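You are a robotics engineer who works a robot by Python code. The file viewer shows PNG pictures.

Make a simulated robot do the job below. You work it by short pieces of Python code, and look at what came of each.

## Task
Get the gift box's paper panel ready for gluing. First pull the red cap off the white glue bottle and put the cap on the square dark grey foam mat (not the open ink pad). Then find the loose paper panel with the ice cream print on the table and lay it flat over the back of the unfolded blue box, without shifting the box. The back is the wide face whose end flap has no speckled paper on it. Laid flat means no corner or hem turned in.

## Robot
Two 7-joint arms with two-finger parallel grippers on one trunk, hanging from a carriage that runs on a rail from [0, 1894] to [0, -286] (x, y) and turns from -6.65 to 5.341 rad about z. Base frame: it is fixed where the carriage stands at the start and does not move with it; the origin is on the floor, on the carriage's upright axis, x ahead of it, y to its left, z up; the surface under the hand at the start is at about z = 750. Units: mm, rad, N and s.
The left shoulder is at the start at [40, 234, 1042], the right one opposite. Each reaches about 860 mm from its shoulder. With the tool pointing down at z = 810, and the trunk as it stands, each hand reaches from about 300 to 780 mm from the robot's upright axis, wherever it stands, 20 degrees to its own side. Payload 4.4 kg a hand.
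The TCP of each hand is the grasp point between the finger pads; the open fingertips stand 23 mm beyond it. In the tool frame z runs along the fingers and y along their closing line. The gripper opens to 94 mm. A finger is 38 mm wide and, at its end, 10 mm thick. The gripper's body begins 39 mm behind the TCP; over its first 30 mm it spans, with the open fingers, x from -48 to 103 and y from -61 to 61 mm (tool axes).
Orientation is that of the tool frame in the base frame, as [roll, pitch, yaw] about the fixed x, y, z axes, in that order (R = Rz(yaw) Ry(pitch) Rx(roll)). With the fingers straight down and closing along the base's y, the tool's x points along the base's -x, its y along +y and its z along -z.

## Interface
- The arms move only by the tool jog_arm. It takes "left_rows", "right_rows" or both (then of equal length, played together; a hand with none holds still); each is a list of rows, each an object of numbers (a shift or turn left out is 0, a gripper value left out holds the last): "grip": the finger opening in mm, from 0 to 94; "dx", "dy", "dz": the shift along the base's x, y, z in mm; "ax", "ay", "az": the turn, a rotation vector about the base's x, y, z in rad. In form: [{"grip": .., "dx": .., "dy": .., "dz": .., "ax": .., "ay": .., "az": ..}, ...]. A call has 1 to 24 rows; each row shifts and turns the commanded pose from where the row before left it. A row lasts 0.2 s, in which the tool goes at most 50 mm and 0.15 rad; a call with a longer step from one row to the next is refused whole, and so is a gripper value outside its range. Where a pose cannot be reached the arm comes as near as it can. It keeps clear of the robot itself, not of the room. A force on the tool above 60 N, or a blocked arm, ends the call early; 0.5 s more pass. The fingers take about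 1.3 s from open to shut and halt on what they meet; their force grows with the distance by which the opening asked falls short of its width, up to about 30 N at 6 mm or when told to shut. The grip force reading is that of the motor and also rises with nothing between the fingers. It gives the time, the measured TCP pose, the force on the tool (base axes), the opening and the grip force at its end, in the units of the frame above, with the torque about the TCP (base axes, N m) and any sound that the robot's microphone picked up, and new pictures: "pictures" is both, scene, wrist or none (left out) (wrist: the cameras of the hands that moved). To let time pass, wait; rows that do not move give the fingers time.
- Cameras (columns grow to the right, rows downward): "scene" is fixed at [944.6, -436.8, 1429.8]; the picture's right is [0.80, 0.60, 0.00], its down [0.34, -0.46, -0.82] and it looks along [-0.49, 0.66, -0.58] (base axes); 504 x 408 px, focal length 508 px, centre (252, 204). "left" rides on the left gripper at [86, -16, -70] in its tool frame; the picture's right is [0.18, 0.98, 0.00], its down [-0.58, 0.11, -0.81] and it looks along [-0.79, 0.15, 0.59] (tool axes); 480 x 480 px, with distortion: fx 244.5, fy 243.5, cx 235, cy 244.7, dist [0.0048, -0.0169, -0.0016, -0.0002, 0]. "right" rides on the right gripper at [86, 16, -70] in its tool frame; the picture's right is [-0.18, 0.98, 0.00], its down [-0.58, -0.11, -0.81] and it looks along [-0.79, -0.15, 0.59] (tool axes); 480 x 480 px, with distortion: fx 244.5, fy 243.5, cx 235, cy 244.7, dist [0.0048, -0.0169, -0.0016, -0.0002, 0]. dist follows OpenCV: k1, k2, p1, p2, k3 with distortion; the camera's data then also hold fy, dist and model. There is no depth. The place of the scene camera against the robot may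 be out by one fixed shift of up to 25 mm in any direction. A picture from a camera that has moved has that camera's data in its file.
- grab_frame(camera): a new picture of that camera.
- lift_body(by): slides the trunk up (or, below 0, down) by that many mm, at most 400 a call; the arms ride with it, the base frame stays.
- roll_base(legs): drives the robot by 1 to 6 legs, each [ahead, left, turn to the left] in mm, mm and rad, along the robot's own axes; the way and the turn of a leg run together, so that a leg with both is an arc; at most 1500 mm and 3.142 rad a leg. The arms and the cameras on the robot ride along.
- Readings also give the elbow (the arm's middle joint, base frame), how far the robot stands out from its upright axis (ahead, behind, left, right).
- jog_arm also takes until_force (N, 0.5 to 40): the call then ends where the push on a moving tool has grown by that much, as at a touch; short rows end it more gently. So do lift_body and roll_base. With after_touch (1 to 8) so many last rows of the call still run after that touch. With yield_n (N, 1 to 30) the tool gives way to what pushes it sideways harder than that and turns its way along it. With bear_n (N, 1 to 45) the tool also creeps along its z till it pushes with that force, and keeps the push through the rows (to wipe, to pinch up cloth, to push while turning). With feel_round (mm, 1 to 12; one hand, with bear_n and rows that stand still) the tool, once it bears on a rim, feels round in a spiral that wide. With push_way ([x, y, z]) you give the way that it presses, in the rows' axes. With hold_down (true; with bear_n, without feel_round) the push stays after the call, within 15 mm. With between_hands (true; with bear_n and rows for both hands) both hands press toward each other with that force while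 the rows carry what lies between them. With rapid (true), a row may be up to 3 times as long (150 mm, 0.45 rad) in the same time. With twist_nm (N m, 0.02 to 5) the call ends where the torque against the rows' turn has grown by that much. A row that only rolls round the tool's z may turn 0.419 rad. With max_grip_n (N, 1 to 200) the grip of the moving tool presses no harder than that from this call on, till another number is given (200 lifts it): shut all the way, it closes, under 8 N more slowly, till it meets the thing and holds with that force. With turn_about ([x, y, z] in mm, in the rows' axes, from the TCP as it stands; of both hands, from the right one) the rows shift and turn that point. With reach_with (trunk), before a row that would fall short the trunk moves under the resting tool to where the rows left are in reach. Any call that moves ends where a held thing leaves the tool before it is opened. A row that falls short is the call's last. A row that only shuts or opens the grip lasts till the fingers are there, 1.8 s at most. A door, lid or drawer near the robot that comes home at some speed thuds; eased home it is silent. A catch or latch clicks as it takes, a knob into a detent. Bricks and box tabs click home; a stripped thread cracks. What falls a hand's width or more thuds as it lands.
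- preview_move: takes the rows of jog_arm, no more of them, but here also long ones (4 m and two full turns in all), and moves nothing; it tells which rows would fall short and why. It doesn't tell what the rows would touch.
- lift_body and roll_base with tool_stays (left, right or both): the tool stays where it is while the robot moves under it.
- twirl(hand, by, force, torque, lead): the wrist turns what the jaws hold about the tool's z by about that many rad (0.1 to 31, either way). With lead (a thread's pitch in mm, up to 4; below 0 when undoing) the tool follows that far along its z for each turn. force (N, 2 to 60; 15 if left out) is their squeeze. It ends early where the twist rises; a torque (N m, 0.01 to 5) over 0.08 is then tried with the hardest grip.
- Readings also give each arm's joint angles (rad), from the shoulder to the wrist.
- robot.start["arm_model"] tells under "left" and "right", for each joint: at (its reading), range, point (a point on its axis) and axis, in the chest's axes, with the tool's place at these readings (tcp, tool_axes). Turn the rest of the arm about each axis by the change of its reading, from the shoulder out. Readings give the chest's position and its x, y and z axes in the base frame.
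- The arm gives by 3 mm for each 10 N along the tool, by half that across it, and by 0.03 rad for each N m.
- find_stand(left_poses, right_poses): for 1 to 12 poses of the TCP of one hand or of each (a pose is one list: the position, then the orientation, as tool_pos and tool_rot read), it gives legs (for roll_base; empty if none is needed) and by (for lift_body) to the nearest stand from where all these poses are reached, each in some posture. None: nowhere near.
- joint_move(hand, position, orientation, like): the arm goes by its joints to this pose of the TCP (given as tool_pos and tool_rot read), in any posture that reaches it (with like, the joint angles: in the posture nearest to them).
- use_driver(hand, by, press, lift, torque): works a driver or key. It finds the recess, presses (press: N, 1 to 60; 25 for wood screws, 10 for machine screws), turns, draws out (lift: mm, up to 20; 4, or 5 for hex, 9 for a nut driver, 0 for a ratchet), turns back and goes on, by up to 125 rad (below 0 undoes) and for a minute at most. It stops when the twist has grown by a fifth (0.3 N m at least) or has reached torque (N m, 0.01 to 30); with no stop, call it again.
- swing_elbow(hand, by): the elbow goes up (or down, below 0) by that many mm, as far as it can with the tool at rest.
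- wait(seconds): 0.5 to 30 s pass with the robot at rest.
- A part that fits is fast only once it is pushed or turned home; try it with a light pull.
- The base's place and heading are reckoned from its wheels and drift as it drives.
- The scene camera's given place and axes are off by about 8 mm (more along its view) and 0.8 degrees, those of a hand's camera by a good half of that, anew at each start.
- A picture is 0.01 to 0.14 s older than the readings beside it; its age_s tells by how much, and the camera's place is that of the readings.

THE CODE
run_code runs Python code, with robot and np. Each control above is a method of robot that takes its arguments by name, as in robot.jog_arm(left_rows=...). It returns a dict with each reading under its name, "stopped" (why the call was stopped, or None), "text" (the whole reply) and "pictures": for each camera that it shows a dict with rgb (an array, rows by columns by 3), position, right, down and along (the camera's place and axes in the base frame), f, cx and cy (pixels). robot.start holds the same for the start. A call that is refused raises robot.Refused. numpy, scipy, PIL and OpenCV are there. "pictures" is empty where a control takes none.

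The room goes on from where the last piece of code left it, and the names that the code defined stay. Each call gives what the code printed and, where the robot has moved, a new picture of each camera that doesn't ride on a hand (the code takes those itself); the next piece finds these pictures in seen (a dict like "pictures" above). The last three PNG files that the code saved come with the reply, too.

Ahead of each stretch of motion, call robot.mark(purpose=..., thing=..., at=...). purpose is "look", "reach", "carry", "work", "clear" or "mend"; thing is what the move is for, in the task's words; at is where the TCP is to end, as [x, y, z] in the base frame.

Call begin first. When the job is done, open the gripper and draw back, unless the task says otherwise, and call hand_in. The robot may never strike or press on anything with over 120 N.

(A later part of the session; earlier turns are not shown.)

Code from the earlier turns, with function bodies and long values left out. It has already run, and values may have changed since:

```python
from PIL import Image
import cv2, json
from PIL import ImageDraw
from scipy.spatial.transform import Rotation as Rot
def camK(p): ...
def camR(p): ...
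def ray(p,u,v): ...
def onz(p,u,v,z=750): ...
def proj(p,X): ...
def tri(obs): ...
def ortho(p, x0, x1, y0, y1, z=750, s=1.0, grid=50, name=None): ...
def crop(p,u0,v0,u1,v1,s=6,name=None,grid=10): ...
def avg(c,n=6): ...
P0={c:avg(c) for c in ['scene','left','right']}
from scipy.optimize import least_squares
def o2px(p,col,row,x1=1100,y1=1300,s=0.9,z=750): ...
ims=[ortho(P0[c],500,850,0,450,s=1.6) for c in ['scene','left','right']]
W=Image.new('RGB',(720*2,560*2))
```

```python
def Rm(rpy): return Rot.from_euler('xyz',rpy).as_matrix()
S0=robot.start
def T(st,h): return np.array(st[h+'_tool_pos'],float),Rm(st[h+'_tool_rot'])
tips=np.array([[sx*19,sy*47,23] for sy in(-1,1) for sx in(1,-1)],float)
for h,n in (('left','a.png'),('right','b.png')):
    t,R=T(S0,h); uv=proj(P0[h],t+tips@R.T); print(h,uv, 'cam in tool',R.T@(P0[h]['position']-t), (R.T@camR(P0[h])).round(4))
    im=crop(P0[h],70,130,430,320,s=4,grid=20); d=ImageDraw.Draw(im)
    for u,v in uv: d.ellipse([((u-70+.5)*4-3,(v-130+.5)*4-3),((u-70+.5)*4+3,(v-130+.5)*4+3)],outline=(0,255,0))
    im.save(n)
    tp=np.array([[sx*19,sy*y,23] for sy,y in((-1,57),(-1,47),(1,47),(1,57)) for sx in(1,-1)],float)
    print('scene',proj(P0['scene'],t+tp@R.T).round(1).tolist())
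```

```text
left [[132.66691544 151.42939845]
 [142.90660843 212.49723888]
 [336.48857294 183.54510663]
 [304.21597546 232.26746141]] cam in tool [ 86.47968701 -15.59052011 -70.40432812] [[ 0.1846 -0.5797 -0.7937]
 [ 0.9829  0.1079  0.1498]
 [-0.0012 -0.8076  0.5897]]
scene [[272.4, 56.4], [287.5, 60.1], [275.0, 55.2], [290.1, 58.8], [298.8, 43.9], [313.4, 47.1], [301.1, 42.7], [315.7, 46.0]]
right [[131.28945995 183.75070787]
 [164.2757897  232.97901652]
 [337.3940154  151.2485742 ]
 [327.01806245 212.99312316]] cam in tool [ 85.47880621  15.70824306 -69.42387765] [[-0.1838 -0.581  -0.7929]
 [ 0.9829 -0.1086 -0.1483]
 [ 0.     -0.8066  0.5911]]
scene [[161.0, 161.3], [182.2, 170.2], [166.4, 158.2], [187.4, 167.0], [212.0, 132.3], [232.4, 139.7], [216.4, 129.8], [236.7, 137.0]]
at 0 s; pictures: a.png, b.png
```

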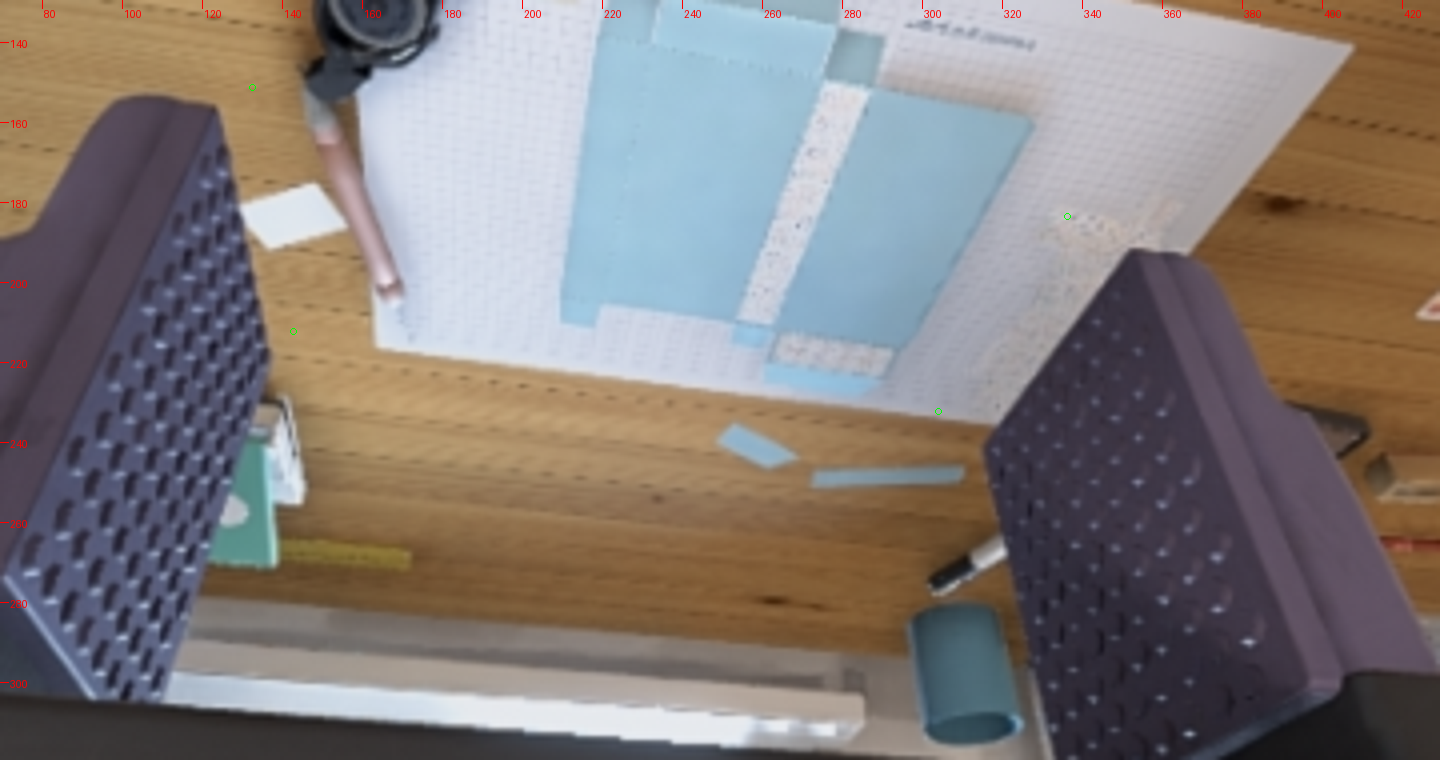

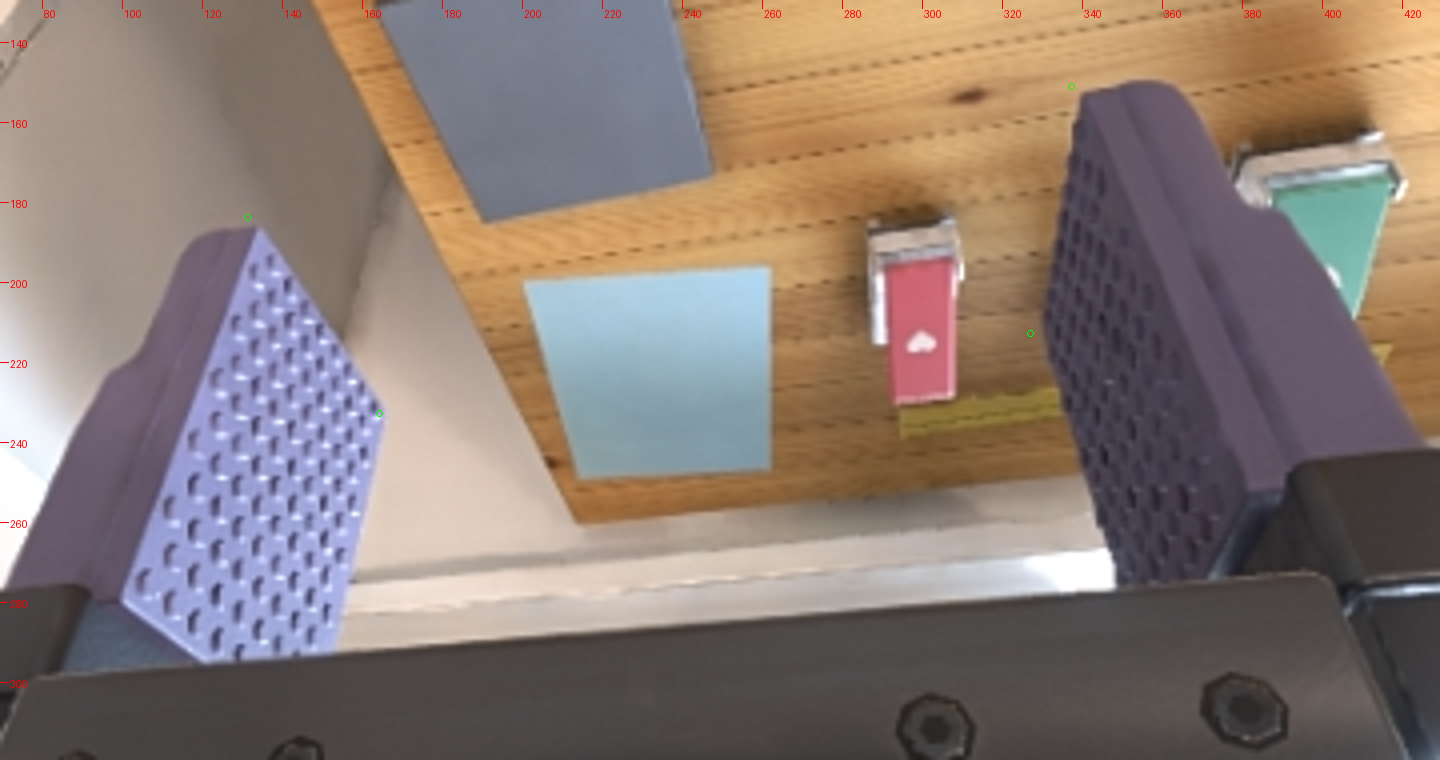

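```python
def orth(M):
    U,_,V=np.linalg.svd(M); return U@V
MR={'left':orth(np.array([[0.1842,-0.5803,-0.7933],[0.9829,0.1085,0.149],[0,-0.8071,0.5904]])),
    'right':orth(np.array([[-0.1842,-0.5803,-0.7933],[0.9829,-0.1085,-0.149],[0,-0.8071,0.5904]]))}
MP={'left':np.array([86,-15.7,-70.]),'right':np.array([86,15.7,-70.])}
def toolcam(h):
    p=dict(P0[h]);p['position']=MP[h];p['right'],p['down'],p['along']=MR[h].T;return p
def corr(p,e):
    q=dict(p);R=orth(camR(p));q['position']=np.array(p['position'])+R@e[:3]
    R2=R@Rot.from_rotvec(e[3:6]).as_matrix();q['right'],q['down'],q['along']=R2.T;return q
h2=lambda a,b:(a/2-.25,b/2-.25)
GOBS={'left':{'t+-':(123.5,156),'t--':(137,219),'t++':(353,191.7),'t-+':(315.8,240.5),'r-':(70.5,273),'r+':(397,303),
   's1-':h2(126,692),'s2-':h2(314,704),'s2+':h2(705,721),'s1+':h2(840,726),'c1-':h2(90,604),'c1+':h2(860,658),'c2+':h2(927,826)},
 'right':{'t+-':(133.8,186),'t--':(165.5,231.5),'t++':(340,152.5),'t-+':(330.5,211),'r-':(99.5,279.3),'r+':(382,252),
   's1-':h2(173,650),'s2-':h2(286,644),'s2+':h2(608,625),'s1+':h2(762,615),'c1-':h2(152,600),'c1+':h2(805,547),'c2-':h2(103,730),'c2+':h2(866,704)}}
g0=np.array([18.5,47,23, 19,-18, 24,-44,40,20, 24,48,-35,48,-55.]); gs=np.array([1,.4,.5, 1,20, 20,20,20,20, 20,20,20,20,20.])
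def gpt(g,k):
    sy=1 if k[-1]=='+' else -1
    if k[0]=='t': return [g[0]*(1 if k[1]=='+' else -1),sy*g[1],g[2]]
    if k[0]=='r': return [g[3],sy*g[1],g[4]]
    if k[:2]=='s1': return [g[5],sy*g[7],g[6]]
    if k[:2]=='s2': return [g[5],sy*g[8],g[6]]
    if k[:2]=='c1': return [g[9],sy*g[10],g[11]]
    if k[:2]=='c2': return [g[9],sy*g[12],g[13]]
OBS=[] # (name, cam, pic, u, v, sigma)
def addo(n,c,p,col,row,x1,y1,s,z=750,sg=0.6):
    u,v=proj(p,[x1-row/s,y1-col/s,z])[0];OBS.append((n,c,p,u,v,sg))
for n,sc,l,r in [('k1',(494,180),(1246,159),(513,735)),('k2',(487,294),(1238,271),(507,844)),('w1',(150,293),(909,269),(180,843)),('w2',(76,337),(836,312),(110,884)),('w3',(98,378),(860,352),(135,927)),('w4',(174,337),None,(206,886)),('m1',(62,181),(821,155),(96,736))]:
    addo(n,'scene',P0['scene'],*sc,850,450,1.6)
    if l: addo(n,'left',P0['left'],l[0]-720,l[1],850,450,1.6)
    addo(n,'right',P0['right'],r[0],r[1]-560,850,450,1.6)
for n,sc,l,r in [('k3',(365,511),(396,493),None),('k4',(275,614),(308,595),None),('m2',(388,591),(422,571),None),('m3',(799,588),(822,570),None),('b1',(1159,494),None,(1167,486)),('b2',(1209,491),None,(1215,482)),('b3',(1241,477),None,(1246,468)),('b4',(1291,481),None,(1294,471)),('k5',(1285,633),None,None),('s1',(586,299),(612,284),None),('s2',(534,276),(562,261),None)]:
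    if not(l or r): continue
    for c,o in (('scene',sc),('left',l),('right',r)):
        if o: addo(n,c,P0[c],*o,1100,1300,.9,sg=0.8)
# free points
OBS+= [('*captop','scene',P0['scene'],276.3,210.5,.6),('*captop','right',P0['right'],406.3,40.3,.6)]
# fingertips seen by the scene camera: (hand,state,tool point,u,v)
c6=lambda a,b:(130+a/6-.5,b/6-.5)
SOBS=[('right',S0,[18.5,47,23],*c6(487,722)),('right',S0,[-18.5,47,23],*c6(612,766)),('right',S0,[-18.5,-47,23],*c6(330,936)),
      ('left',S0,[18.5,47,23],*c6(1015,203)),('left',S0,[-18.5,47,23],*c6(1103,219)),('left',S0,[-18.5,-47,23],*c6(959,290))]
CI={'scene':0,'left':1,'right':2}
ZT=[750,4.]
def bundle(verbose=True):
    global E,PTS,ztab,G
    names=sorted({o[0] for o in OBS}); idx={n:i for i,n in enumerate(names)}
    X0=[]
    for n in names:
        ob=[o for o in OBS if o[0]==n]
        X0.append(tri([o[2:5] for o in ob])[0] if n[0]=='*' else onz(*ob[-1][2:5]))
    x0=np.concatenate([np.zeros(18),[750],g0,np.ravel(X0)])
    sg=np.concatenate([[15,15,18,.014,.014,.014],[4,4,7,.008,.008,.008]*2])
    def res(x,det=False):
        e=x[:18].reshape(3,6);z=x[18];g=x[19:33];X=x[33:].reshape(-1,3);r=[x[:18]/sg,[(z-ZT[0])/ZT[1]],(g-g0)/gs];D=[]
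        for n in names:
            if n[0]!='*': r.append([(X[idx[n],2]-z)/.4])
        for n,c,p,u,v,s in OBS:
            d=proj(corr(p,e[CI[c]]),X[idx[n]])[0]-(u,v);r.append(d/s);D.append((n,c,d.round(1)))
        for h in GOBS:
            q=corr(toolcam(h),e[CI[h]])
            d=proj(q,[gpt(g,k) for k in GOBS[h]])-np.array(list(GOBS[h].values()));r.append(d.ravel()/.7);D+=[(k,h,dd.round(1)) for k,dd in zip(GOBS[h],d)]
        q=corr(P0['scene'],e[0])
        for h,st,tp,u,v in SOBS:
            t,R=T(st,h);d=proj(q,t+R@np.array(tp))[0]-(u,v);r.append(d/1.0);D.append(('tip',h,d.round(1)))
        return D if det else np.concatenate(r)
    s=least_squares(res,x0,loss='soft_l1',x_scale='jac')
    E=s.x[:18].reshape(3,6);ztab=s.x[18];G=s.x[19:33];PTS={n:s.x[33:].reshape(-1,3)[idx[n]] for n in names}
    if verbose:
        print('cost',s.cost,'z',ztab);print(E.round(4));print(G.round(1))
        print([d for d in res(s.x,True) if np.abs(d[2]).max()>1.0]);print({n:v.round(1).tolist() for n,v in PTS.items()})
np.set_printoptions(suppress=True,linewidth=160)
bundle()
def C(p,c): return corr(p,E[CI[c]])
```

```text
cost 18.12565053509327 z 750.1431463452257
[[-0.0282  8.8832 14.3958 -0.0087  0.0013  0.0023]
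 [-0.6861 -5.017  11.154   0.0032 -0.0088 -0.0025]
 [ 0.4772 -0.5788  0.1337 -0.0057 -0.0109  0.0012]]
[ 18.1  47.5  22.9  17.9 -28.1  25.9 -47.7  38.9  21.4  25.6  46.3 -39.3  45.9 -58. ]
[('r+', 'left', array([ 0.2, -1.4])), ('c1-', 'left', array([-2.3,  0.1])), ('c1+', 'right', array([-1.6, -0.4]))]
{'*captop': [539.5, 184.0, 874.5], 'b1': [562.0, -0.1, 750.1], 'b2': [565.7, -53.7, 750.1], 'b3': [580.8, -88.2, 750.2], 'b4': [576.7, -141.9, 750.2], 'k1': [743.8, 124.2, 750.1], 'k2': [675.3, 128.7, 750.1], 'k3': [550.4, 842.8, 750.1], 'k4': [441.3, 937.3, 750.1], 'm1': [744.6, 383.9, 750.1], 'm2': [466.6, 815.8, 750.2], 'm3': [466.5, 385.1, 750.1], 's1': [775.4, 610.4, 750.1], 's2': [800.3, 664.5, 750.2], 'w1': [676.6, 331.2, 750.2], 'w2': [651.0, 375.1, 750.1], 'w3': [625.4, 360.8, 750.1], 'w4': [650.1, 316.1, 750.1]}
at 0 s; pictures: none, as the robot has not moved
```

```python
def side(p,c,w=40,z0=740,z1=890,s=6,name=None):
    # picture resampled on the upright plane through c that faces the camera
    d=np.array(c[:2])-p['position'][:2];d/=np.linalg.norm(d);r=np.array([d[1],-d[0]])
    a=np.arange(-w,w,1/s);zs=np.arange(z1,z0,-1/s);A,Z=np.meshgrid(a,zs)
    uv=proj(p,np.stack([c[0]+A.ravel()*r[0],c[1]+A.ravel()*r[1],Z.ravel()],1)).astype(np.float32)
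    im=Image.fromarray(cv2.remap(p['rgb'],uv[:,0].reshape(A.shape),uv[:,1].reshape(A.shape),cv2.INTER_CUBIC));dr=ImageDraw.Draw(im,'RGBA')
    for z in range(z0,z1,10): dr.line([(0,(z1-z)*s),(im.width,(z1-z)*s)],fill=(0,0,0,50));dr.text((0,(z1-z)*s),str(z),fill=(0,0,255,255))
    for x in range(-w,w,10): dr.line([((x+w)*s,0),((x+w)*s,im.height)],fill=(0,0,0,50))
    if name: im.save(name)
    return im
B=PTS['*captop'].copy()
side(C(P0['scene'],'scene'),B,name='a.png')
def overlay(p,curves,box,s,name):
    im=crop(p,*box,s=s,grid=20);d=ImageDraw.Draw(im)
    for cv in curves:
        uv=(proj(p,cv)-box[:2]+.5)*s; d.line([tuple(x) for x in uv],fill=(0,200,0))
    im.save(name)
def circ(c,r,z):
    a=np.linspace(0,2*np.pi,50);return np.stack([c[0]+r*np.cos(a),c[1]+r*np.sin(a),np.full(50,z)],1)
cs=[circ(B,22.5,751),circ(B,22.5,812),circ(B,13.5,845),circ(B,7,851),circ(B,4.5,874.5)]
overlay(C(P0['right'],'right'),cs,(335,0,425,70),8,'b.png')
overlay(C(P0['left'],'left'),cs,(0,90,70,190),8,'c.png')
ps,pr=C(P0['scene'],'scene'),C(P0['right'],'right')
print(tri([(ps,*h2(505,701)),(pr,*h2(467,228))]),tri([(ps,*h2(651,778)),(pr,*h2(496,346))]))
for uv in [(467,228),(496,346),(382,371),(328,265)]: print(onz(pr,*h2(*uv),z=760))
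```

```text
(array([632.98458774, -13.22907105, 758.60792248]), [1.2763661914760527, 1.276366191476114]) (array([759.2852306 ,  -6.38094299, 757.59133527]), [0.5050933190322042, 0.5050933190322899])
[633.22329515 -12.12694122 760.        ]
[757.03023691  -6.52582352 760.        ]
[ 766.38282714 -134.48229382  760.        ]
[ 641.38666146 -141.06637565  760.        ]
at 0 s; pictures: a.png, b.png, c.png
```

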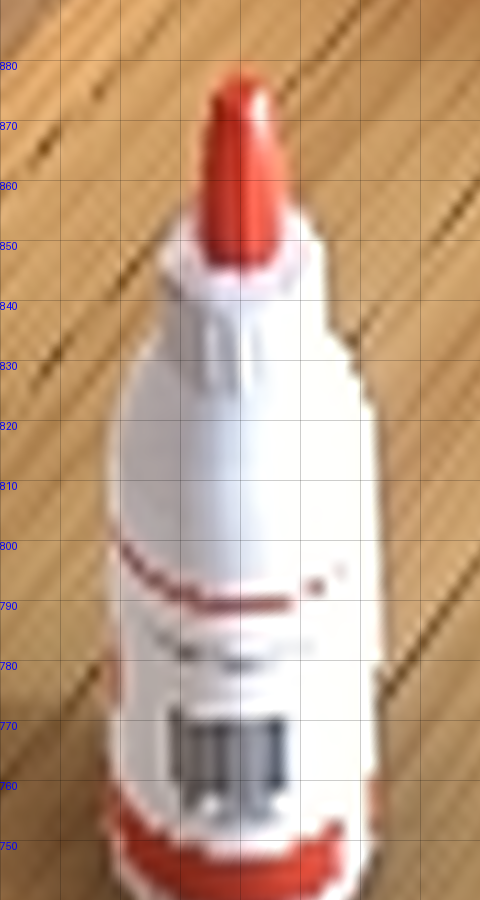

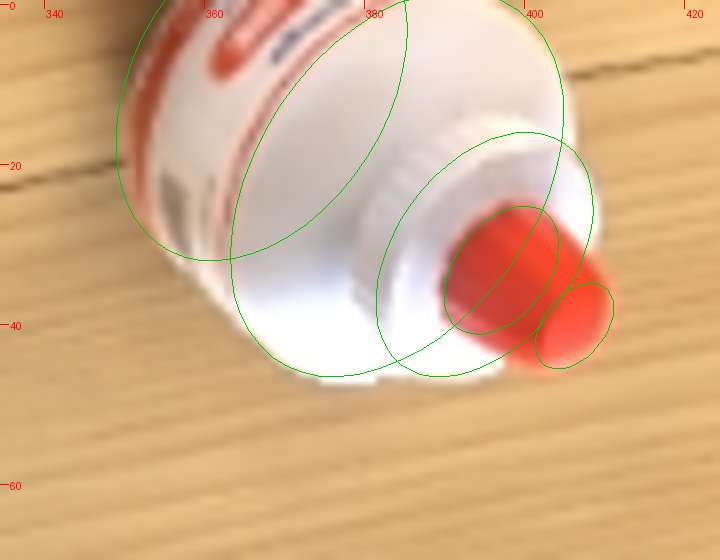

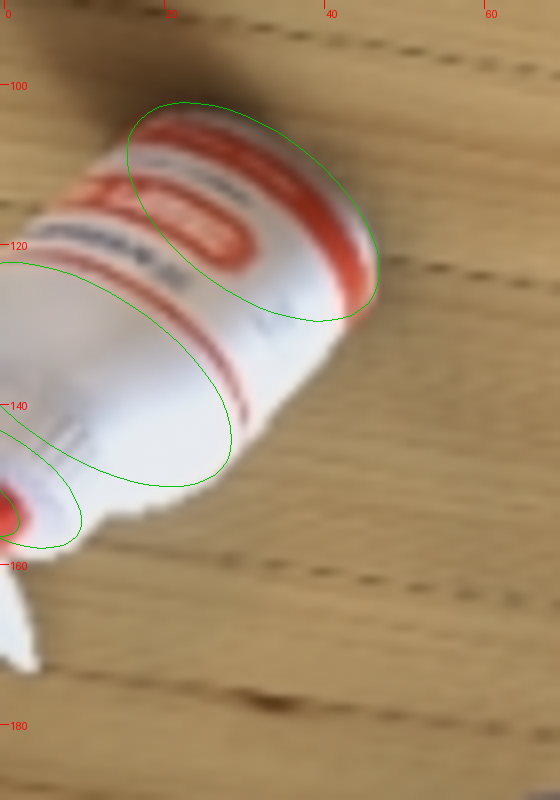

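```python
AM=S0['arm_model']
def fk(h,q,chest=np.array([0.8,-1.2,1042.6])):
    m=AM[h];R=np.eye(3);t=np.zeros(3);pts=[]
    for i in range(7):
        p=np.array(m['point'][i]);a=np.array(m['axis'][i]);pts.append(R@p+t+chest)
        Ri=Rot.from_rotvec(a*(q[i]-m['at'][i])).as_matrix()
        t=t+R@(p-Ri@p);R=R@Ri
    return R@np.array(m['tcp'])+t+chest,R@np.array(m['tool_axes']).T,pts
def ik(h,pos,R,q0,chest=np.array([0.8,-1.2,1042.6]),w=2.):
    rg=np.array(AM[h]['range'])
    def f(q):
        t,Rq,_=fk(h,q,chest);return np.concatenate([t-pos,200*Rot.from_matrix(Rq@R.T).as_rotvec(),w*(q-q0)])
    s=least_squares(f,np.clip(q0,rg[:,0]+.031,rg[:,1]-.031),bounds=(rg[:,0]+.03,rg[:,1]-.03));return s.x,np.linalg.norm(s.fun[:6])
def sideR(az,tilt):
    az,tilt=np.radians(az),np.radians(tilt);d=np.array([np.cos(az),np.sin(az),0]);up=np.array([0,0,1.])
    z=d*np.cos(tilt)-up*np.sin(tilt);x=d*np.sin(tilt)+up*np.cos(tilt);return np.stack([x,np.cross(z,x),z],1)
def downR(yaw): return Rot.from_euler('z',yaw,degrees=True).as_matrix()@np.diag([-1.,1,-1])
def rows_from(poses,p0,R0,grips=None):
    rows=[]
    for i,(p,R) in enumerate(poses):
        d=p-p0;a=Rot.from_matrix(R@R0.T).as_rotvec()
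        r=dict(zip(['dx','dy','dz','ax','ay','az'],map(float,[*d,*a])))
        if grips is not None and grips[i] is not None: r['grip']=float(grips[i])
        rows.append(r);p0,R0=p,R
    return rows
def path(p0,R0,p1,R1,n,ctrl=None,ease=0.35):
    out=[];a=Rot.from_matrix(R1@R0.T).as_rotvec();p1=np.array(p1,float)
    for i in range(1,n+1):
        s=i/n;s=s-ease*np.sin(2*np.pi*s)/(2*np.pi)
        p=p0+(p1-p0)*s if ctrl is None else (1-s)**2*p0+2*s*(1-s)*np.array(ctrl)+s*s*p1
        out.append((p,Rot.from_rotvec(a*s).as_matrix()@R0))
    return out
B=np.array([539.5,184.7])
pl,Rl=T(S0,'left');prr,Rr=T(S0,'right')
for az in (-30,-45,-60,-75,-90,-105):
    R1=sideR(az,15);p1=np.array([*B,795])-6*R1[:,2]
    ps_=path(pl,Rl,p1,R1,24,ease=0.1)
    q=np.array(AM['left']['at']);me=0
    for p,R in ps_:
        q,e=ik('left',p,R,q);me=max(me,e)
    print(az,q.round(2),round(me,1),fk('left',q)[2][3].round(), robot.preview_move(left_rows=rows_from(ps_,pl,Rl))['text'])
for yaw in (-90,-60,0,30,60,90,120):
    ps_=path(prr,Rr,[*B,878],downR(yaw),20)
    q=np.array(AM['right']['at']);me=0
    for p,R in ps_:
        q,e=ik('right',p,R,q);me=max(me,e)
    print(yaw,q.round(2),round(me,1),fk('right',q)[2][3].round(), robot.preview_move(right_rows=rows_from(ps_,prr,Rr))['text'])
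```

```text
-30 [-1.12  2.54  0.32  2.12  2.45  0.9   2.64] 30.7 [ 336.  438. 1152.] left hand would fall short: row 18, 19, 20, 21, 22, 23, 24 (row 18: joint 1, 5 at its end (1 is at the shoulder); short by 6.0 mm and 0.035 rad; another posture of the arm reaches the last pose; with reach_with the robot looks for a place from which the rows are in reach)
-45 [-1.12  2.54  0.27  2.02  2.05  0.8   2.88] 36.8 [ 336.  439. 1151.] left hand would fall short: row 18, 19, 20, 21, 22, 23, 24 (row 18: joint 1, 5 at its end (1 is at the shoulder); short by 10.0 mm and 0.052 rad; another posture of the arm reaches the last pose; with reach_with the robot looks for a place from which the rows are in reach)
-60 [-1.12  2.54  0.26  1.97  1.79  0.76  2.97] 67.7 [ 335.  440. 1151.] left hand would fall short: row 18, 19, 20, 21, 22, 23, 24 (row 18: joint 1, 5 at its end (1 is at the shoulder); short by 17.0 mm and 0.087 rad; another posture of the arm reaches the last pose; with reach_with the robot looks for a place from which the rows are in reach)
-75 [-1.12  2.25  0.66  1.98  2.83 -0.18  1.74] 101.1 [ 277.  513. 1129.] left hand would fall short: row 17, 18, 19, 20, 21, 22, 23, 24 (row 17: joint 1, 5 at its end (1 is at the shoulder); short by 5.0 mm and 0.017 rad; another posture of the arm reaches the last pose; with reach_with the robot looks for a place from which the rows are in reach)
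-90 [-1.12  2.27  0.68  1.9   2.83 -0.45  1.59] 113.8 [ 282.  508. 1131.] left hand would fall short: row 17, 18, 19, 20, 21, 22, 23, 24 (row 17: joint 1, 5 at its end (1 is at the shoulder); short by 9.0 mm and 0.035 rad; another posture of the arm reaches the last pose; with reach_with the robot looks for a place from which the rows are in reach)
-105 [-1.12  2.32  0.67  1.81  2.83 -0.7   1.42] 125.1 [ 295.  493. 1138.] left hand would fall short: row 17, 18, 19, 20, 21, 22, 23, 24 (row 17: joint 1, 5 at its end (1 is at the shoulder); short by 11.0 mm and 0.035 rad; another posture of the arm reaches the last pose; with reach_with the robot looks for a place from which the rows are in reach)
-90 [ 1.56 -0.26 -1.56  0.94 -1.58  1.57 -0.36] 0.0 [ 394. -108. 1039.] every row is in reach
-60 [ 1.55 -0.26 -1.55  0.94 -1.6   1.58 -0.89] 0.0 [ 394. -108. 1037.] every row is in reach
0 [ 1.54 -0.26 -1.53  0.94 -1.62  1.6  -1.94] 0.0 [ 394. -108. 1033.] every row is in reach
30 [ 1.54 -0.26 -1.52  0.94 -1.63  1.6  -2.46] 0.0 [ 394. -108. 1032.] every row is in reach
60 [ 1.57 -0.26 -1.57  0.95 -1.58  1.57 -2.97] 1.3 [ 395. -110. 1041.] every row is in reach
90 [ 1.71 -0.16 -1.78  1.32 -1.57  1.31 -2.97] 73.7 [ 403. -147. 1088.] right hand would fall short: row 14, 15, 16, 17, 18, 19, 20 (row 14: joint 7 at its end (1 is at the shoulder); short by 8.0 mm and 0.052 rad; another posture of the arm reaches the last pose; with reach_with the robot looks for a place from which the rows are in reach)
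120 [ 2.23 -0.37 -2.48  1.64 -1.64  0.29 -2.97] 126.5 [ 326.  -82. 1234.] right hand would fall short: row 11, 12, 13, 14, 15, 16, 17, 18, 19, 20 (row 11: joint 7 at its end (1 is at the shoulder); short by 5.0 mm and 0.035 rad; another posture of the arm reaches the last pose; with reach_with the robot looks for a place from which the rows are in reach)
at 0 s; pictures: scene
```

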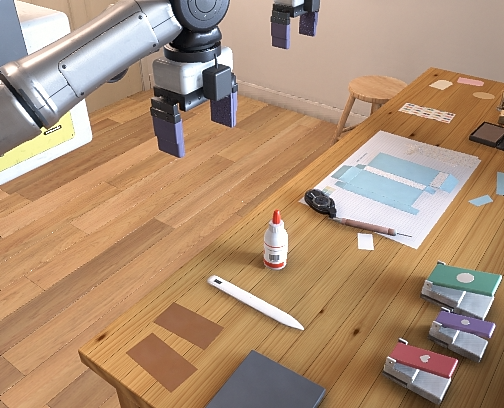

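```python
rng=np.random.default_rng(0)
def allik(h,p,R,n=40,chest=np.array([0.8,-1.2,1042.6])):
    rg=np.array(AM[h]['range']);out=[]
    for _ in range(n):
        q,e=ik(h,p,R,rng.uniform(rg[:,0],rg[:,1]),chest,w=.1)
        if e<.5: out.append(q)
    return out
qL=np.array(AM['left']['at']);rg=np.array(AM['left']['range'])
for az in (-30,-50,-70,-90):
    R1=sideR(az,15);p1=np.array([*B,795])-6*R1[:,2]
    sol=allik('left',p1,R1)
    sol.sort(key=lambda q:np.linalg.norm(q-qL))
    print('az',az)
    for q in sol[:30:2]: print('  ',q.round(2),round(np.linalg.norm(q-qL),2),'margin',np.minimum(q-rg[:,0],rg[:,1]-q).min().round(2),fk('left',q)[2][3].round())
```

```text
az -30
   [ 0.22 -0.37  0.41  2.07  0.62 -1.33  2.19] 3.33 margin 0.03 [146. 109. 704.]
   [ 0.98  1.01 -1.47  2.07  2.83  0.56  1.54] 3.43 margin 0.03 [229. 534. 919.]
   [ 1.03  1.01 -1.54  2.07  2.8   0.57  1.6 ] 3.5 margin 0.06 [234. 534. 927.]
   [ 1.16  1.01 -1.71  2.07  2.72  0.6   1.73] 3.68 margin 0.14 [247. 533. 949.]
   [ 0.38  0.81 -0.69  2.07  0.26 -0.54 -2.51] 3.87 margin 0.44 [165. 491. 799.]
   [ 1.42  0.96 -2.03  2.07 -0.54 -0.68 -1.16] 4.23 margin 0.44 [273. 525. 993.]
   [ 0.19  0.53 -0.33  2.07 -2.58  0.69  0.06] 5.44 margin 0.28 [130. 415. 726.]
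   [ 0.12  0.22 -0.06  2.07 -2.46  0.91 -0.35] 5.54 margin 0.4 [115. 312. 683.]
   [ 0.35  0.78 -0.63  2.07 -2.83  0.56  0.55] 5.58 margin 0.03 [160. 483. 788.]
   [ 0.13 -0.06  0.14  2.07 -2.45  1.11 -0.64] 5.76 margin 0.35 [120. 217. 676.]
az -50
   [ 0.2   0.2   0.06  1.93  1.13 -1.16  2.38] 2.9 margin 0.58 [144. 308. 689.]
   [ 0.33  0.74 -0.48  1.93  1.31 -0.57  2.66] 3.03 margin 0.34 [160. 475. 781.]
   [ 1.02  1.05 -1.48  1.93  2.83  0.05  1.49] 3.11 margin 0.03 [226. 541. 933.]
   [ 0.39 -0.37  0.59  1.93  0.78 -1.73  1.99] 3.15 margin 0.03 [200. 113. 724.]
   [ 1.08  1.05 -1.55  1.93  2.43  0.07  1.92] 3.27 margin 0.44 [230. 542. 941.]
   [ 0.69  0.99 -1.05  1.93  1.24 -0.19  2.96] 3.56 margin 0.04 [198. 531. 877.]
   [ 1.    1.04 -1.45  1.93 -0.08 -0.05 -1.88] 4.09 margin 0.58 [224. 541. 929.]
   [ 0.98  1.04 -1.42  1.93  0.16 -0.05 -2.13] 4.09 margin 0.58 [222. 541. 926.]
   [ 0.96  1.04 -1.4   1.93  0.3  -0.05 -2.27] 4.11 margin 0.58 [221. 541. 924.]
   [ 1.49  0.99 -2.09  1.93  1.83  0.3   2.66] 4.2 margin 0.34 [ 266.  532. 1008.]
   [ 1.34  1.03 -1.89  1.93 -1.26 -0.2  -0.59] 4.57 margin 0.58 [252. 538. 983.]
   [ 0.62  0.96 -0.94  1.93 -1.85  0.25 -0.26] 4.69 margin 0.58 [192. 526. 861.]
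   [ 1.57  0.96 -2.21  1.93 -1.32 -0.36 -0.43] 4.77 margin 0.36 [ 276.  526. 1025.]
   [ 0.79  1.02 -1.18  1.93 -2.02  0.13 -0.02] 4.83 margin 0.58 [207. 536. 895.]
   [ 1.79  0.82 -2.54  1.93 -1.31 -0.57 -0.31] 4.97 margin 0.03 [ 308.  495. 1076.]
az -70
   [ 0.38  0.63 -0.36  1.75  1.75 -0.97  2.14] 2.46 margin 0.77 [184. 445. 767.]
   [ 0.72  0.93 -0.98  1.75  2.25 -0.58  1.89] 2.56 margin 0.61 [214. 519. 871.]
   [ 0.93  0.99 -1.28  1.75  2.55 -0.47  1.66] 2.72 margin 0.31 [230. 530. 912.]
   [ 0.49 -0.26  0.59  1.75  0.94 -1.98  1.92] 3.0 margin 0.03 [235. 154. 731.]
   [ 0.79  0.96 -1.09  1.75 -0.78  0.53 -1.33] 4.36 margin 0.77 [220. 524. 886.]
   [ 0.53  0.83 -0.68  1.75 -1.14  0.73 -1.1 ] 4.52 margin 0.77 [198. 496. 824.]
   [ 1.35  0.99 -1.86  1.75  0.14  0.41 -2.08] 4.56 margin 0.71 [263. 530. 983.]
   [ 1.7  -0.37  2.38  1.75 -0.94 -1.98  0.45] 4.66 margin 0.03 [ 398.  118. 1065.]
   [ 1.78 -0.27  2.54  1.75 -1.08 -1.85  0.37] 4.8 margin 0.03 [ 404.  151. 1095.]
   [ 0.37  0.59 -0.31  1.75 -1.43  1.02 -0.99] 4.85 margin 0.77 [182. 435. 759.]
   [ 1.63  0.9  -2.27  1.75  0.69  0.5  -2.51] 4.96 margin 0.3 [ 292.  513. 1037.]
   [ 0.32  0.29  0.01  1.75 -1.68  1.36 -0.98] 5.29 margin 0.64 [183. 341. 712.]
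   [ 1.64  0.9  -2.28  1.75 -2.44 -0.51  0.62] 5.59 margin 0.29 [ 293.  512. 1039.]
   [ 1.48  0.96 -2.04  1.75 -2.75 -0.44  0.86] 5.72 margin 0.12 [ 275.  525. 1006.]
   [ 1.7  -0.37  2.38  1.75  2.2   1.98 -2.69] 5.98 margin 0.03 [ 398.  118. 1065.]
az -90
   [ 0.57  0.65 -0.51  1.52  2.03 -1.26  1.87] 2.26 margin 0.74 [231. 446. 798.]
   [ 0.47  0.36 -0.1   1.52  1.69 -1.6   1.97] 2.38 margin 0.41 [227. 361. 742.]
   [ 1.17  0.91 -1.55  1.52  2.81 -0.88  1.39] 2.8 margin 0.06 [275. 509. 943.]
   [ 1.07  0.9  -1.4   1.52 -0.44  0.91 -1.67] 4.69 margin 0.99 [268. 508. 925.]
   [ 0.76  0.81 -0.9   1.52 -0.82  1.06 -1.43] 4.71 margin 0.95 [245. 488. 856.]
   [ 1.21  0.91 -1.62  1.52 -0.28  0.87 -1.79] 4.74 margin 0.95 [279. 509. 952.]
   [ 1.48  0.86 -2.03  1.52  0.07  0.85 -2.05] 4.95 margin 0.54 [ 303.  500. 1004.]
   [ 1.54  0.84 -2.14  1.52  0.18  0.86 -2.13] 5.03 margin 0.43 [ 310.  494. 1019.]
   [ 0.48  0.44 -0.21  1.52 -1.36  1.5  -1.19] 5.2 margin 0.51 [226. 387. 754.]
   [ 0.49  0.08  0.23  1.52 -1.75  1.91 -1.19] 5.8 margin 0.1 [242. 270. 727.]
   [ 1.72  0.73 -2.46  1.52 -2.64 -0.92  0.78] 5.85 margin 0.1 [ 334.  467. 1062.]
   [ 1.62  0.8  -2.28  1.52 -2.83 -0.88  0.92] 5.89 margin 0.03 [ 320.  485. 1037.]
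   [ 1.62  0.8  -2.28  1.52 -2.83 -0.88  0.92] 5.89 margin 0.03 [ 320.  485. 1037.]
at 0 s; pictures: none, as the robot has not moved
```

```python
AZ,TILT=-68,10
RL=sideR(AZ,TILT);dL=np.array([np.cos(np.radians(AZ)),np.sin(np.radians(AZ)),0])
gL=np.array([*B,797])-8*dL
preL=gL-75*dL+[0,0,35]
qp,e=ik('left',preL,RL,np.array([0.8,0.96,-1.1,1.75,2.37,-0.53,1.8]));print(qp.round(2),e,preL)
qg,e=ik('left',gL,RL,qp);print(qg.round(2),e,[x.round() for x in fk('left',qg)[2]])
for s in np.linspace(0,1,11):
    q=qL+(qp-qL)*s;t,R,pts=fk('left',q);print(round(s,1),t.round(),R[:,2].round(2),'cam',(t+R@MP['left']).round(),'wr',pts[5].round(),'el',pts[3].round())
```

```text
[ 0.63  1.13 -0.89  1.82  2.6  -0.6   1.63] 0.01889643357731214 [508.40765275 261.65625993 832.        ]
[ 0.71  0.95 -1.02  1.75  2.48 -0.5   1.68] 0.009456331775316242 [array([  41.,  160., 1043.]), array([  41.,  233., 1043.]), array([ 84., 325., 993.]), array([210., 523., 873.]), array([306., 480., 848.]), array([477., 340., 825.]), array([497., 290., 816.])]
0.0 [ 370.  492. 1092.] [ 0. -0. -1.] cam [ 284.  476. 1162.] wr [ 370.  492. 1254.] el [  60.  576. 1194.]
0.1 [ 379.  491. 1056.] [ 0.04 -0.18 -0.98] cam [ 293.  474. 1126.] wr [ 372.  519. 1215.] el [  56.  589. 1163.]
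0.2 [ 389.  484. 1021.] [ 0.09 -0.34 -0.94] cam [ 306.  466. 1095.] wr [ 375.  539. 1173.] el [  56.  598. 1131.]
0.3 [402. 471. 989.] [ 0.13 -0.49 -0.86] cam [ 323.  455. 1067.] wr [ 380.  550. 1129.] el [  59.  604. 1099.]
0.4 [416. 453. 960.] [ 0.18 -0.62 -0.77] cam [ 344.  441. 1044.] wr [ 387.  553. 1084.] el [  65.  607. 1066.]
0.5 [432. 431. 933.] [ 0.22 -0.72 -0.66] cam [ 368.  425. 1024.] wr [ 396.  548. 1039.] el [  75.  607. 1035.]
0.6 [449. 404. 909.] [ 0.26 -0.8  -0.54] cam [ 393.  408. 1006.] wr [407. 534. 997.] el [  88.  604. 1005.]
0.7 [465. 374. 887.] [ 0.29 -0.85 -0.43] cam [421. 389. 989.] wr [418. 512. 957.] el [103. 598. 977.]
0.8 [481. 340. 867.] [ 0.32 -0.89 -0.33] cam [449. 369. 970.] wr [429. 483. 920.] el [121. 589. 951.]
0.9 [496. 302. 849.] [ 0.35 -0.91 -0.24] cam [477. 345. 951.] wr [440. 449. 888.] el [141. 577. 928.]
1.0 [508. 262. 832.] [ 0.37 -0.91 -0.17] cam [503. 318. 929.] wr [449. 410. 860.] el [163. 562. 908.]
at 0 s; pictures: none, as the robot has not moved
```

```python
robot.mark(purpose='reach',thing='white glue bottle',at=gL.tolist())
st=robot.joint_move(hand='left',position=preL.tolist(),orientation=Rot.from_matrix(RL).as_euler('xyz').tolist(),like=qp.tolist())
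print(st['text'])
P1={c:avg(c,4) for c in ['left']}
B=np.array([539.5,184.7])
cs=[circ(B,22,751),circ(B,22,812),circ(B,13.5,845),circ(B,7,851),circ(B,4.5,874.5)]
overlay(C(P1['left'],'left'),cs,(0,0,480,480),2,'a.png')
```

```text
time_s: 2.6
left_tool_pos: [509.1, 261.4, 832.2]
left_tool_rot: [3.112, -1.397, -1.161]
left_ft_force: [-0.1, -0.3, -0.3]
left_wrist_torque: [0.0, 0.01, -0.01]
left_gripper_width: 94.1
left_grip_force: 0.1
left_joint angles: [0.623, 1.124, -0.878, 1.82, 2.58, -0.607, 1.653]
left_elbow: [163.5, 560.2, 905.7]
right_tool_pos: [519.9, 16.6, 1112.1]
right_tool_rot: [-3.141, -0.001, 3.141]
right_ft_force: [-0.7, 0.2, -0.1]
right_wrist_torque: [-0.02, -0.01, 0.0]
right_gripper_width: 94.0
right_grip_force: 0.1
right_joint angles: [1.848, 0.152, -1.293, 1.332, -1.365, 1.937, -1.885]
right_elbow: [396.0, -263.1, 1150.4]
trunk travel left (down, up): [-339.0, 431.0]
robot x, y, heading: [-1.1, -3.7, 0.001]
stands out: [572.0, 94.0, 642.0, 337.0]
chest position: [0.8, -1.1, 1042.2]
chest axes: [[1.0, 0.0, 0.0], [0.0, 1.0, 0.0001], [0.0, -0.0001, 1.0]]
at 3 s; pictures: scene, a.png
```

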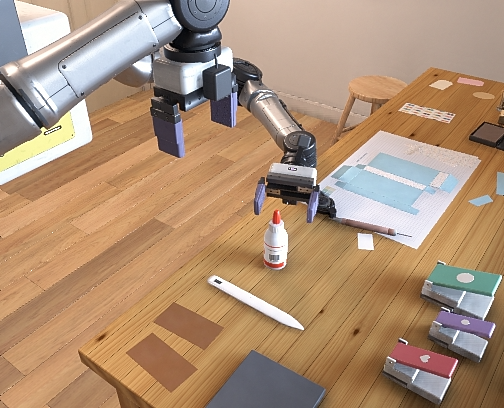

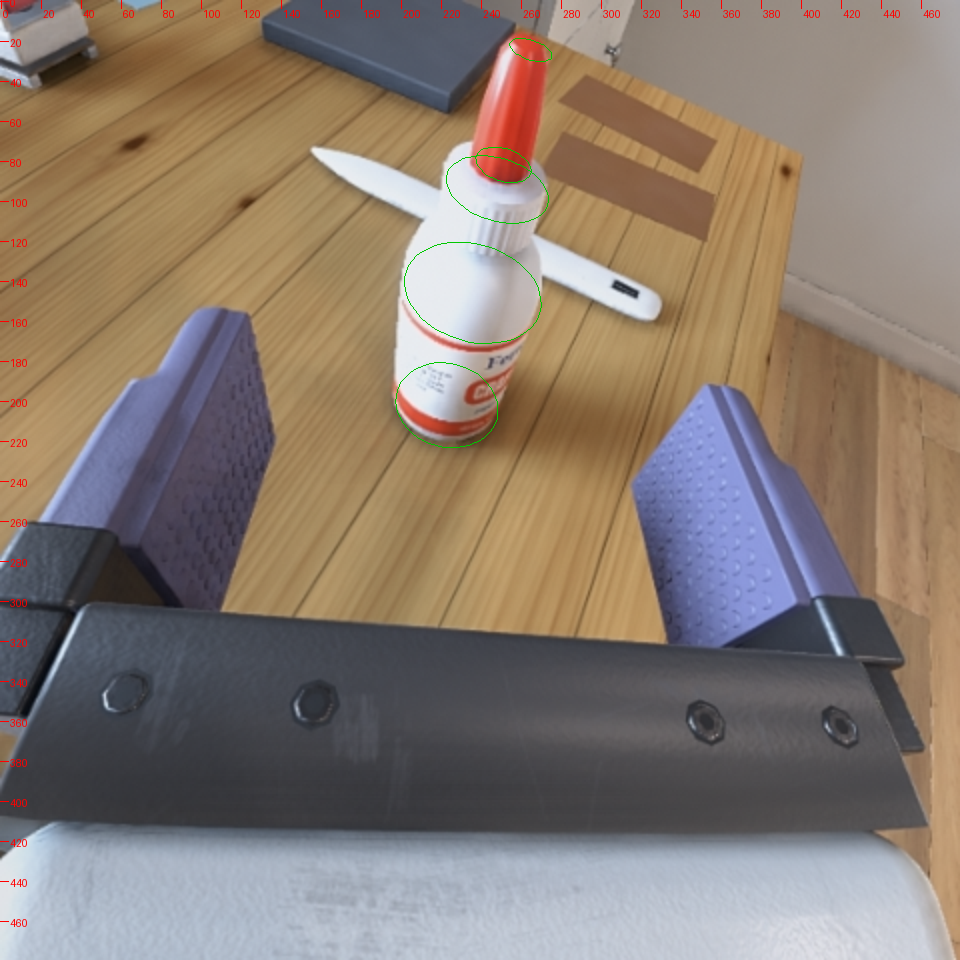

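```python
p=P1['left']
for n,uv in [('k1',(134,143)),('k2',(247,203)),('b1',(706,241)),('b2',(543,170)),('b3',(558,99)),('b4',(585,75))]:
    print(n,proj(C(p,'left'),PTS[n])*2+.5,uv)
crop(p,200,0,380,140,s=7,name='a.png')
```

```text
k1 [[136.13942083 145.87098571]] (134, 143)
k2 [[248.30577468 205.0449374 ]] (247, 203)
b1 [[543.05679189 174.62642817]] (706, 241)
b2 [[564.96729909 133.44679341]] (543, 170)
b3 [[560.63704063 102.80422945]] (558, 99)
b4 [[588.0638669   76.23041739]] (585, 75)
at 3 s; pictures: a.png
```

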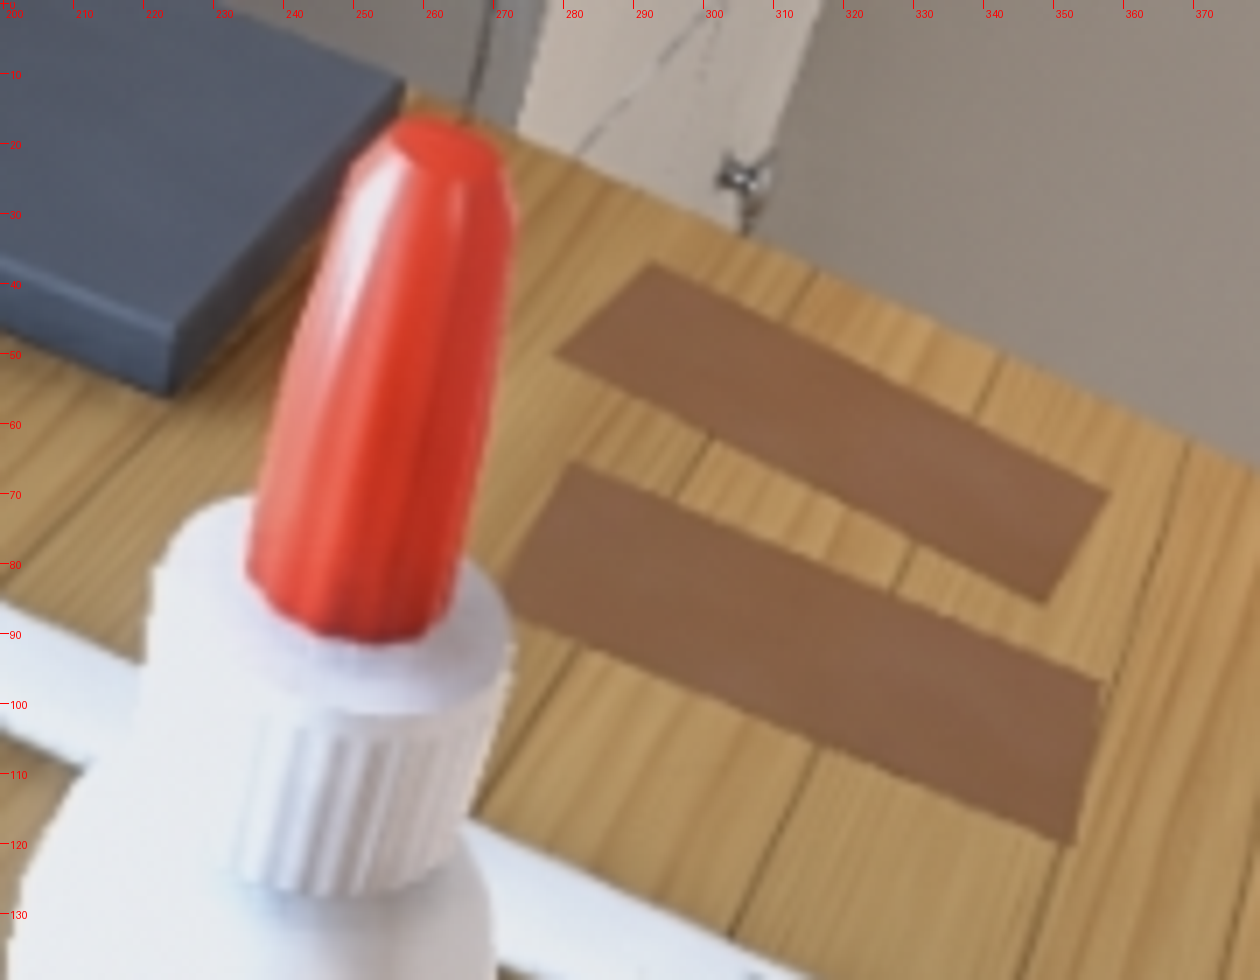

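```python
c7=lambda a,b:(200+a/7-.5,b/7-.5)
for n,uv in [('k1',h2(134,143)),('k2',h2(247,203)),('b2',c7(570,460)),('b3',c7(552,353)),('b4',c7(653,260)),('*captop',c7(445,149)),('*mat1',c7(175,322)),('mat1b',c7(170,399)),('*mat4',c7(406,80))]:
    OBS.append((n,'left',p,*uv,.6))
OBS+=[('*mat1','scene',P0['scene'],*h2(505,701),.7),('*mat1','right',P0['right'],*h2(467,228),.7),('*mat4','right',P0['right'],*h2(328,265),.7)]
bundle()
B=PTS['*captop'][:2].copy();print(B)
gL=np.array([*B,797])-8*dL
pl,Rl=T(st,'left');prr,Rr=T(st,'right')
Lp=path(pl,Rl,gL,RL,8,ctrl=gL-35*dL+[0,0,3])
for yaw,tilt in [(AZ,0),(AZ,10),(0,0),(22,0)]:
    RR=downR(yaw);RR=Rot.from_rotvec(np.cross([0,0,1],dL)*np.radians(tilt)).as_matrix()@RR
    gR=np.array([*B,854])-23*RR[:,2]
    Rp=path(prr,Rr,gR+[0,0,55],RR,10,ctrl=gR+[0,0,130])+[(gR+[0,0,h],RR) for h in (40,30,20,10,0)]
    print(yaw,tilt,robot.preview_move(left_rows=rows_from(Lp+[Lp[-1]]*7,pl,Rl),right_rows=rows_from(Rp,prr,Rr,[35]*15))['text'])
```

```text
cost 24.002797251310213 z 750.2138382852213
[[-0.1297  8.2232 13.5834 -0.0098  0.0022  0.0007]
 [-0.666  -4.8977 11.28    0.0018 -0.0087 -0.0025]
 [ 0.4542 -0.5698  0.3046 -0.0081 -0.0108  0.0013]]
[ 18.   47.4  22.4  17.9 -28.4  25.9 -47.9  38.8  21.3  25.7  46.1 -39.5  45.7 -58.1]
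[('*mat1', 'right', array([-1.6,  0.8])), ('r+', 'left', array([ 0.2, -1.4])), ('c1-', 'left', array([-2.4,  0.1])), ('c1+', 'right', array([-1.6, -0.4]))]
{'*captop': [540.6, 184.0, 874.7], '*mat1': [634.3, -15.0, 762.2], '*mat4': [640.2, -140.3, 762.1], 'b1': [563.2, -0.2, 750.2], 'b2': [567.3, -53.8, 750.2], 'b3': [582.7, -88.3, 750.2], 'b4': [578.2, -142.1, 750.2], 'k1': [745.0, 124.0, 750.3], 'k2': [676.2, 128.5, 750.2], 'k3': [551.4, 843.3, 750.2], 'k4': [442.1, 937.7, 750.2], 'm1': [745.9, 384.0, 750.2], 'm2': [467.4, 816.1, 750.2], 'm3': [467.3, 385.2, 750.2], 'mat1b': [633.9, -16.1, 750.2], 's1': [776.6, 610.9, 750.2], 's2': [801.6, 665.0, 750.2], 'w1': [677.8, 331.2, 750.3], 'w2': [652.3, 375.1, 750.2], 'w3': [626.6, 360.8, 750.2], 'w4': [651.4, 316.1, 750.2]}
[540.62545399 183.98398914]
-68 0 every row is in reach
-68 10 every row is in reach
0 0 every row is in reach
22 0 every row is in reach
at 3 s; pictures: scene
```

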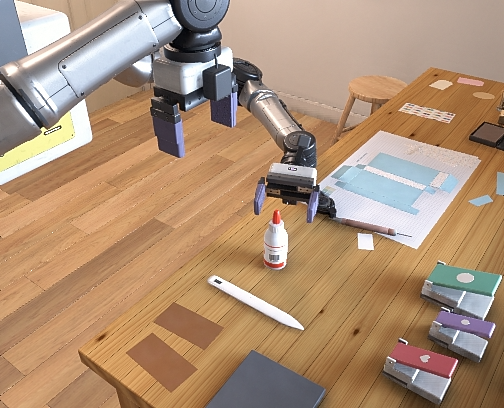

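```python
RR=downR(AZ);gR=np.array([*B,877.5])
Lp=path(pl,Rl,gL,RL,11,ctrl=gL-35*dL+[0,0,3])
Rp=path(prr,Rr,gR+[0,0,42],RR,11,ctrl=gR+[0,0,140],ease=0.3)
robot.mark(purpose='reach',thing='white glue bottle and its red cap',at=gL.tolist())
lr=rows_from(Lp,pl,Rl,list(np.linspace(94,64,11)))+[{'grip':0}]
rr=rows_from(Rp,prr,Rr,[36]*11)+[{}]
st=robot.jog_arm(left_rows=lr,right_rows=rr,max_grip_n=15)
print(st['text'])
P2={c:avg(c,3) for c in ['left','right']}
cs=[circ(B,22,812),circ(B,13.5,845),circ(B,7.5,851),circ(B,3.5,874.7)]
overlay(C(P2['left'],'left'),cs,(0,0,480,480),2,'a.png')
overlay(C(P2['right'],'right'),cs,(0,0,480,480),2,'b.png')
```

```text
time_s: 6.3
left_tool_pos: [536.2, 194.0, 797.1]
left_tool_rot: [-3.127, -1.398, -1.201]
left_ft_force: [-0.9, 1.0, 0.6]
left_wrist_torque: [0.0, 0.0, 0.0]
left_gripper_width: 43.6
left_grip_force: 13.2
left_joint angles: [0.677, 0.932, -0.962, 1.744, 2.412, -0.52, 1.726]
left_elbow: [208.0, 520.5, 861.4]
right_tool_pos: [540.8, 182.9, 921.2]
right_tool_rot: [3.139, 0.002, 1.953]
right_ft_force: [0.9, 0.8, -1.3]
right_wrist_torque: [0.01, 0.01, -0.02]
right_gripper_width: 36.2
right_grip_force: 0.0
right_joint angles: [1.716, -0.264, -1.691, 0.934, -1.367, 1.529, -0.766]
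right_elbow: [388.8, -104.7, 1089.2]
left joints allow a turn about the tool's z of: [5.061, -1.571]
right joints allow a turn about the tool's z of: [3.84, -2.094]
trunk travel left (down, up): [-339.0, 431.0]
robot x, y, heading: [-1.1, -3.7, 0.001]
stands out: [596.0, 94.0, 602.0, 305.0]
chest position: [0.8, -1.1, 1043.0]
chest axes: [[1.0, 0.0, 0.0], [0.0, 1.0, 0.0001], [0.0, -0.0001, 1.0]]
at 6 s; pictures: scene, a.png, b.png
```

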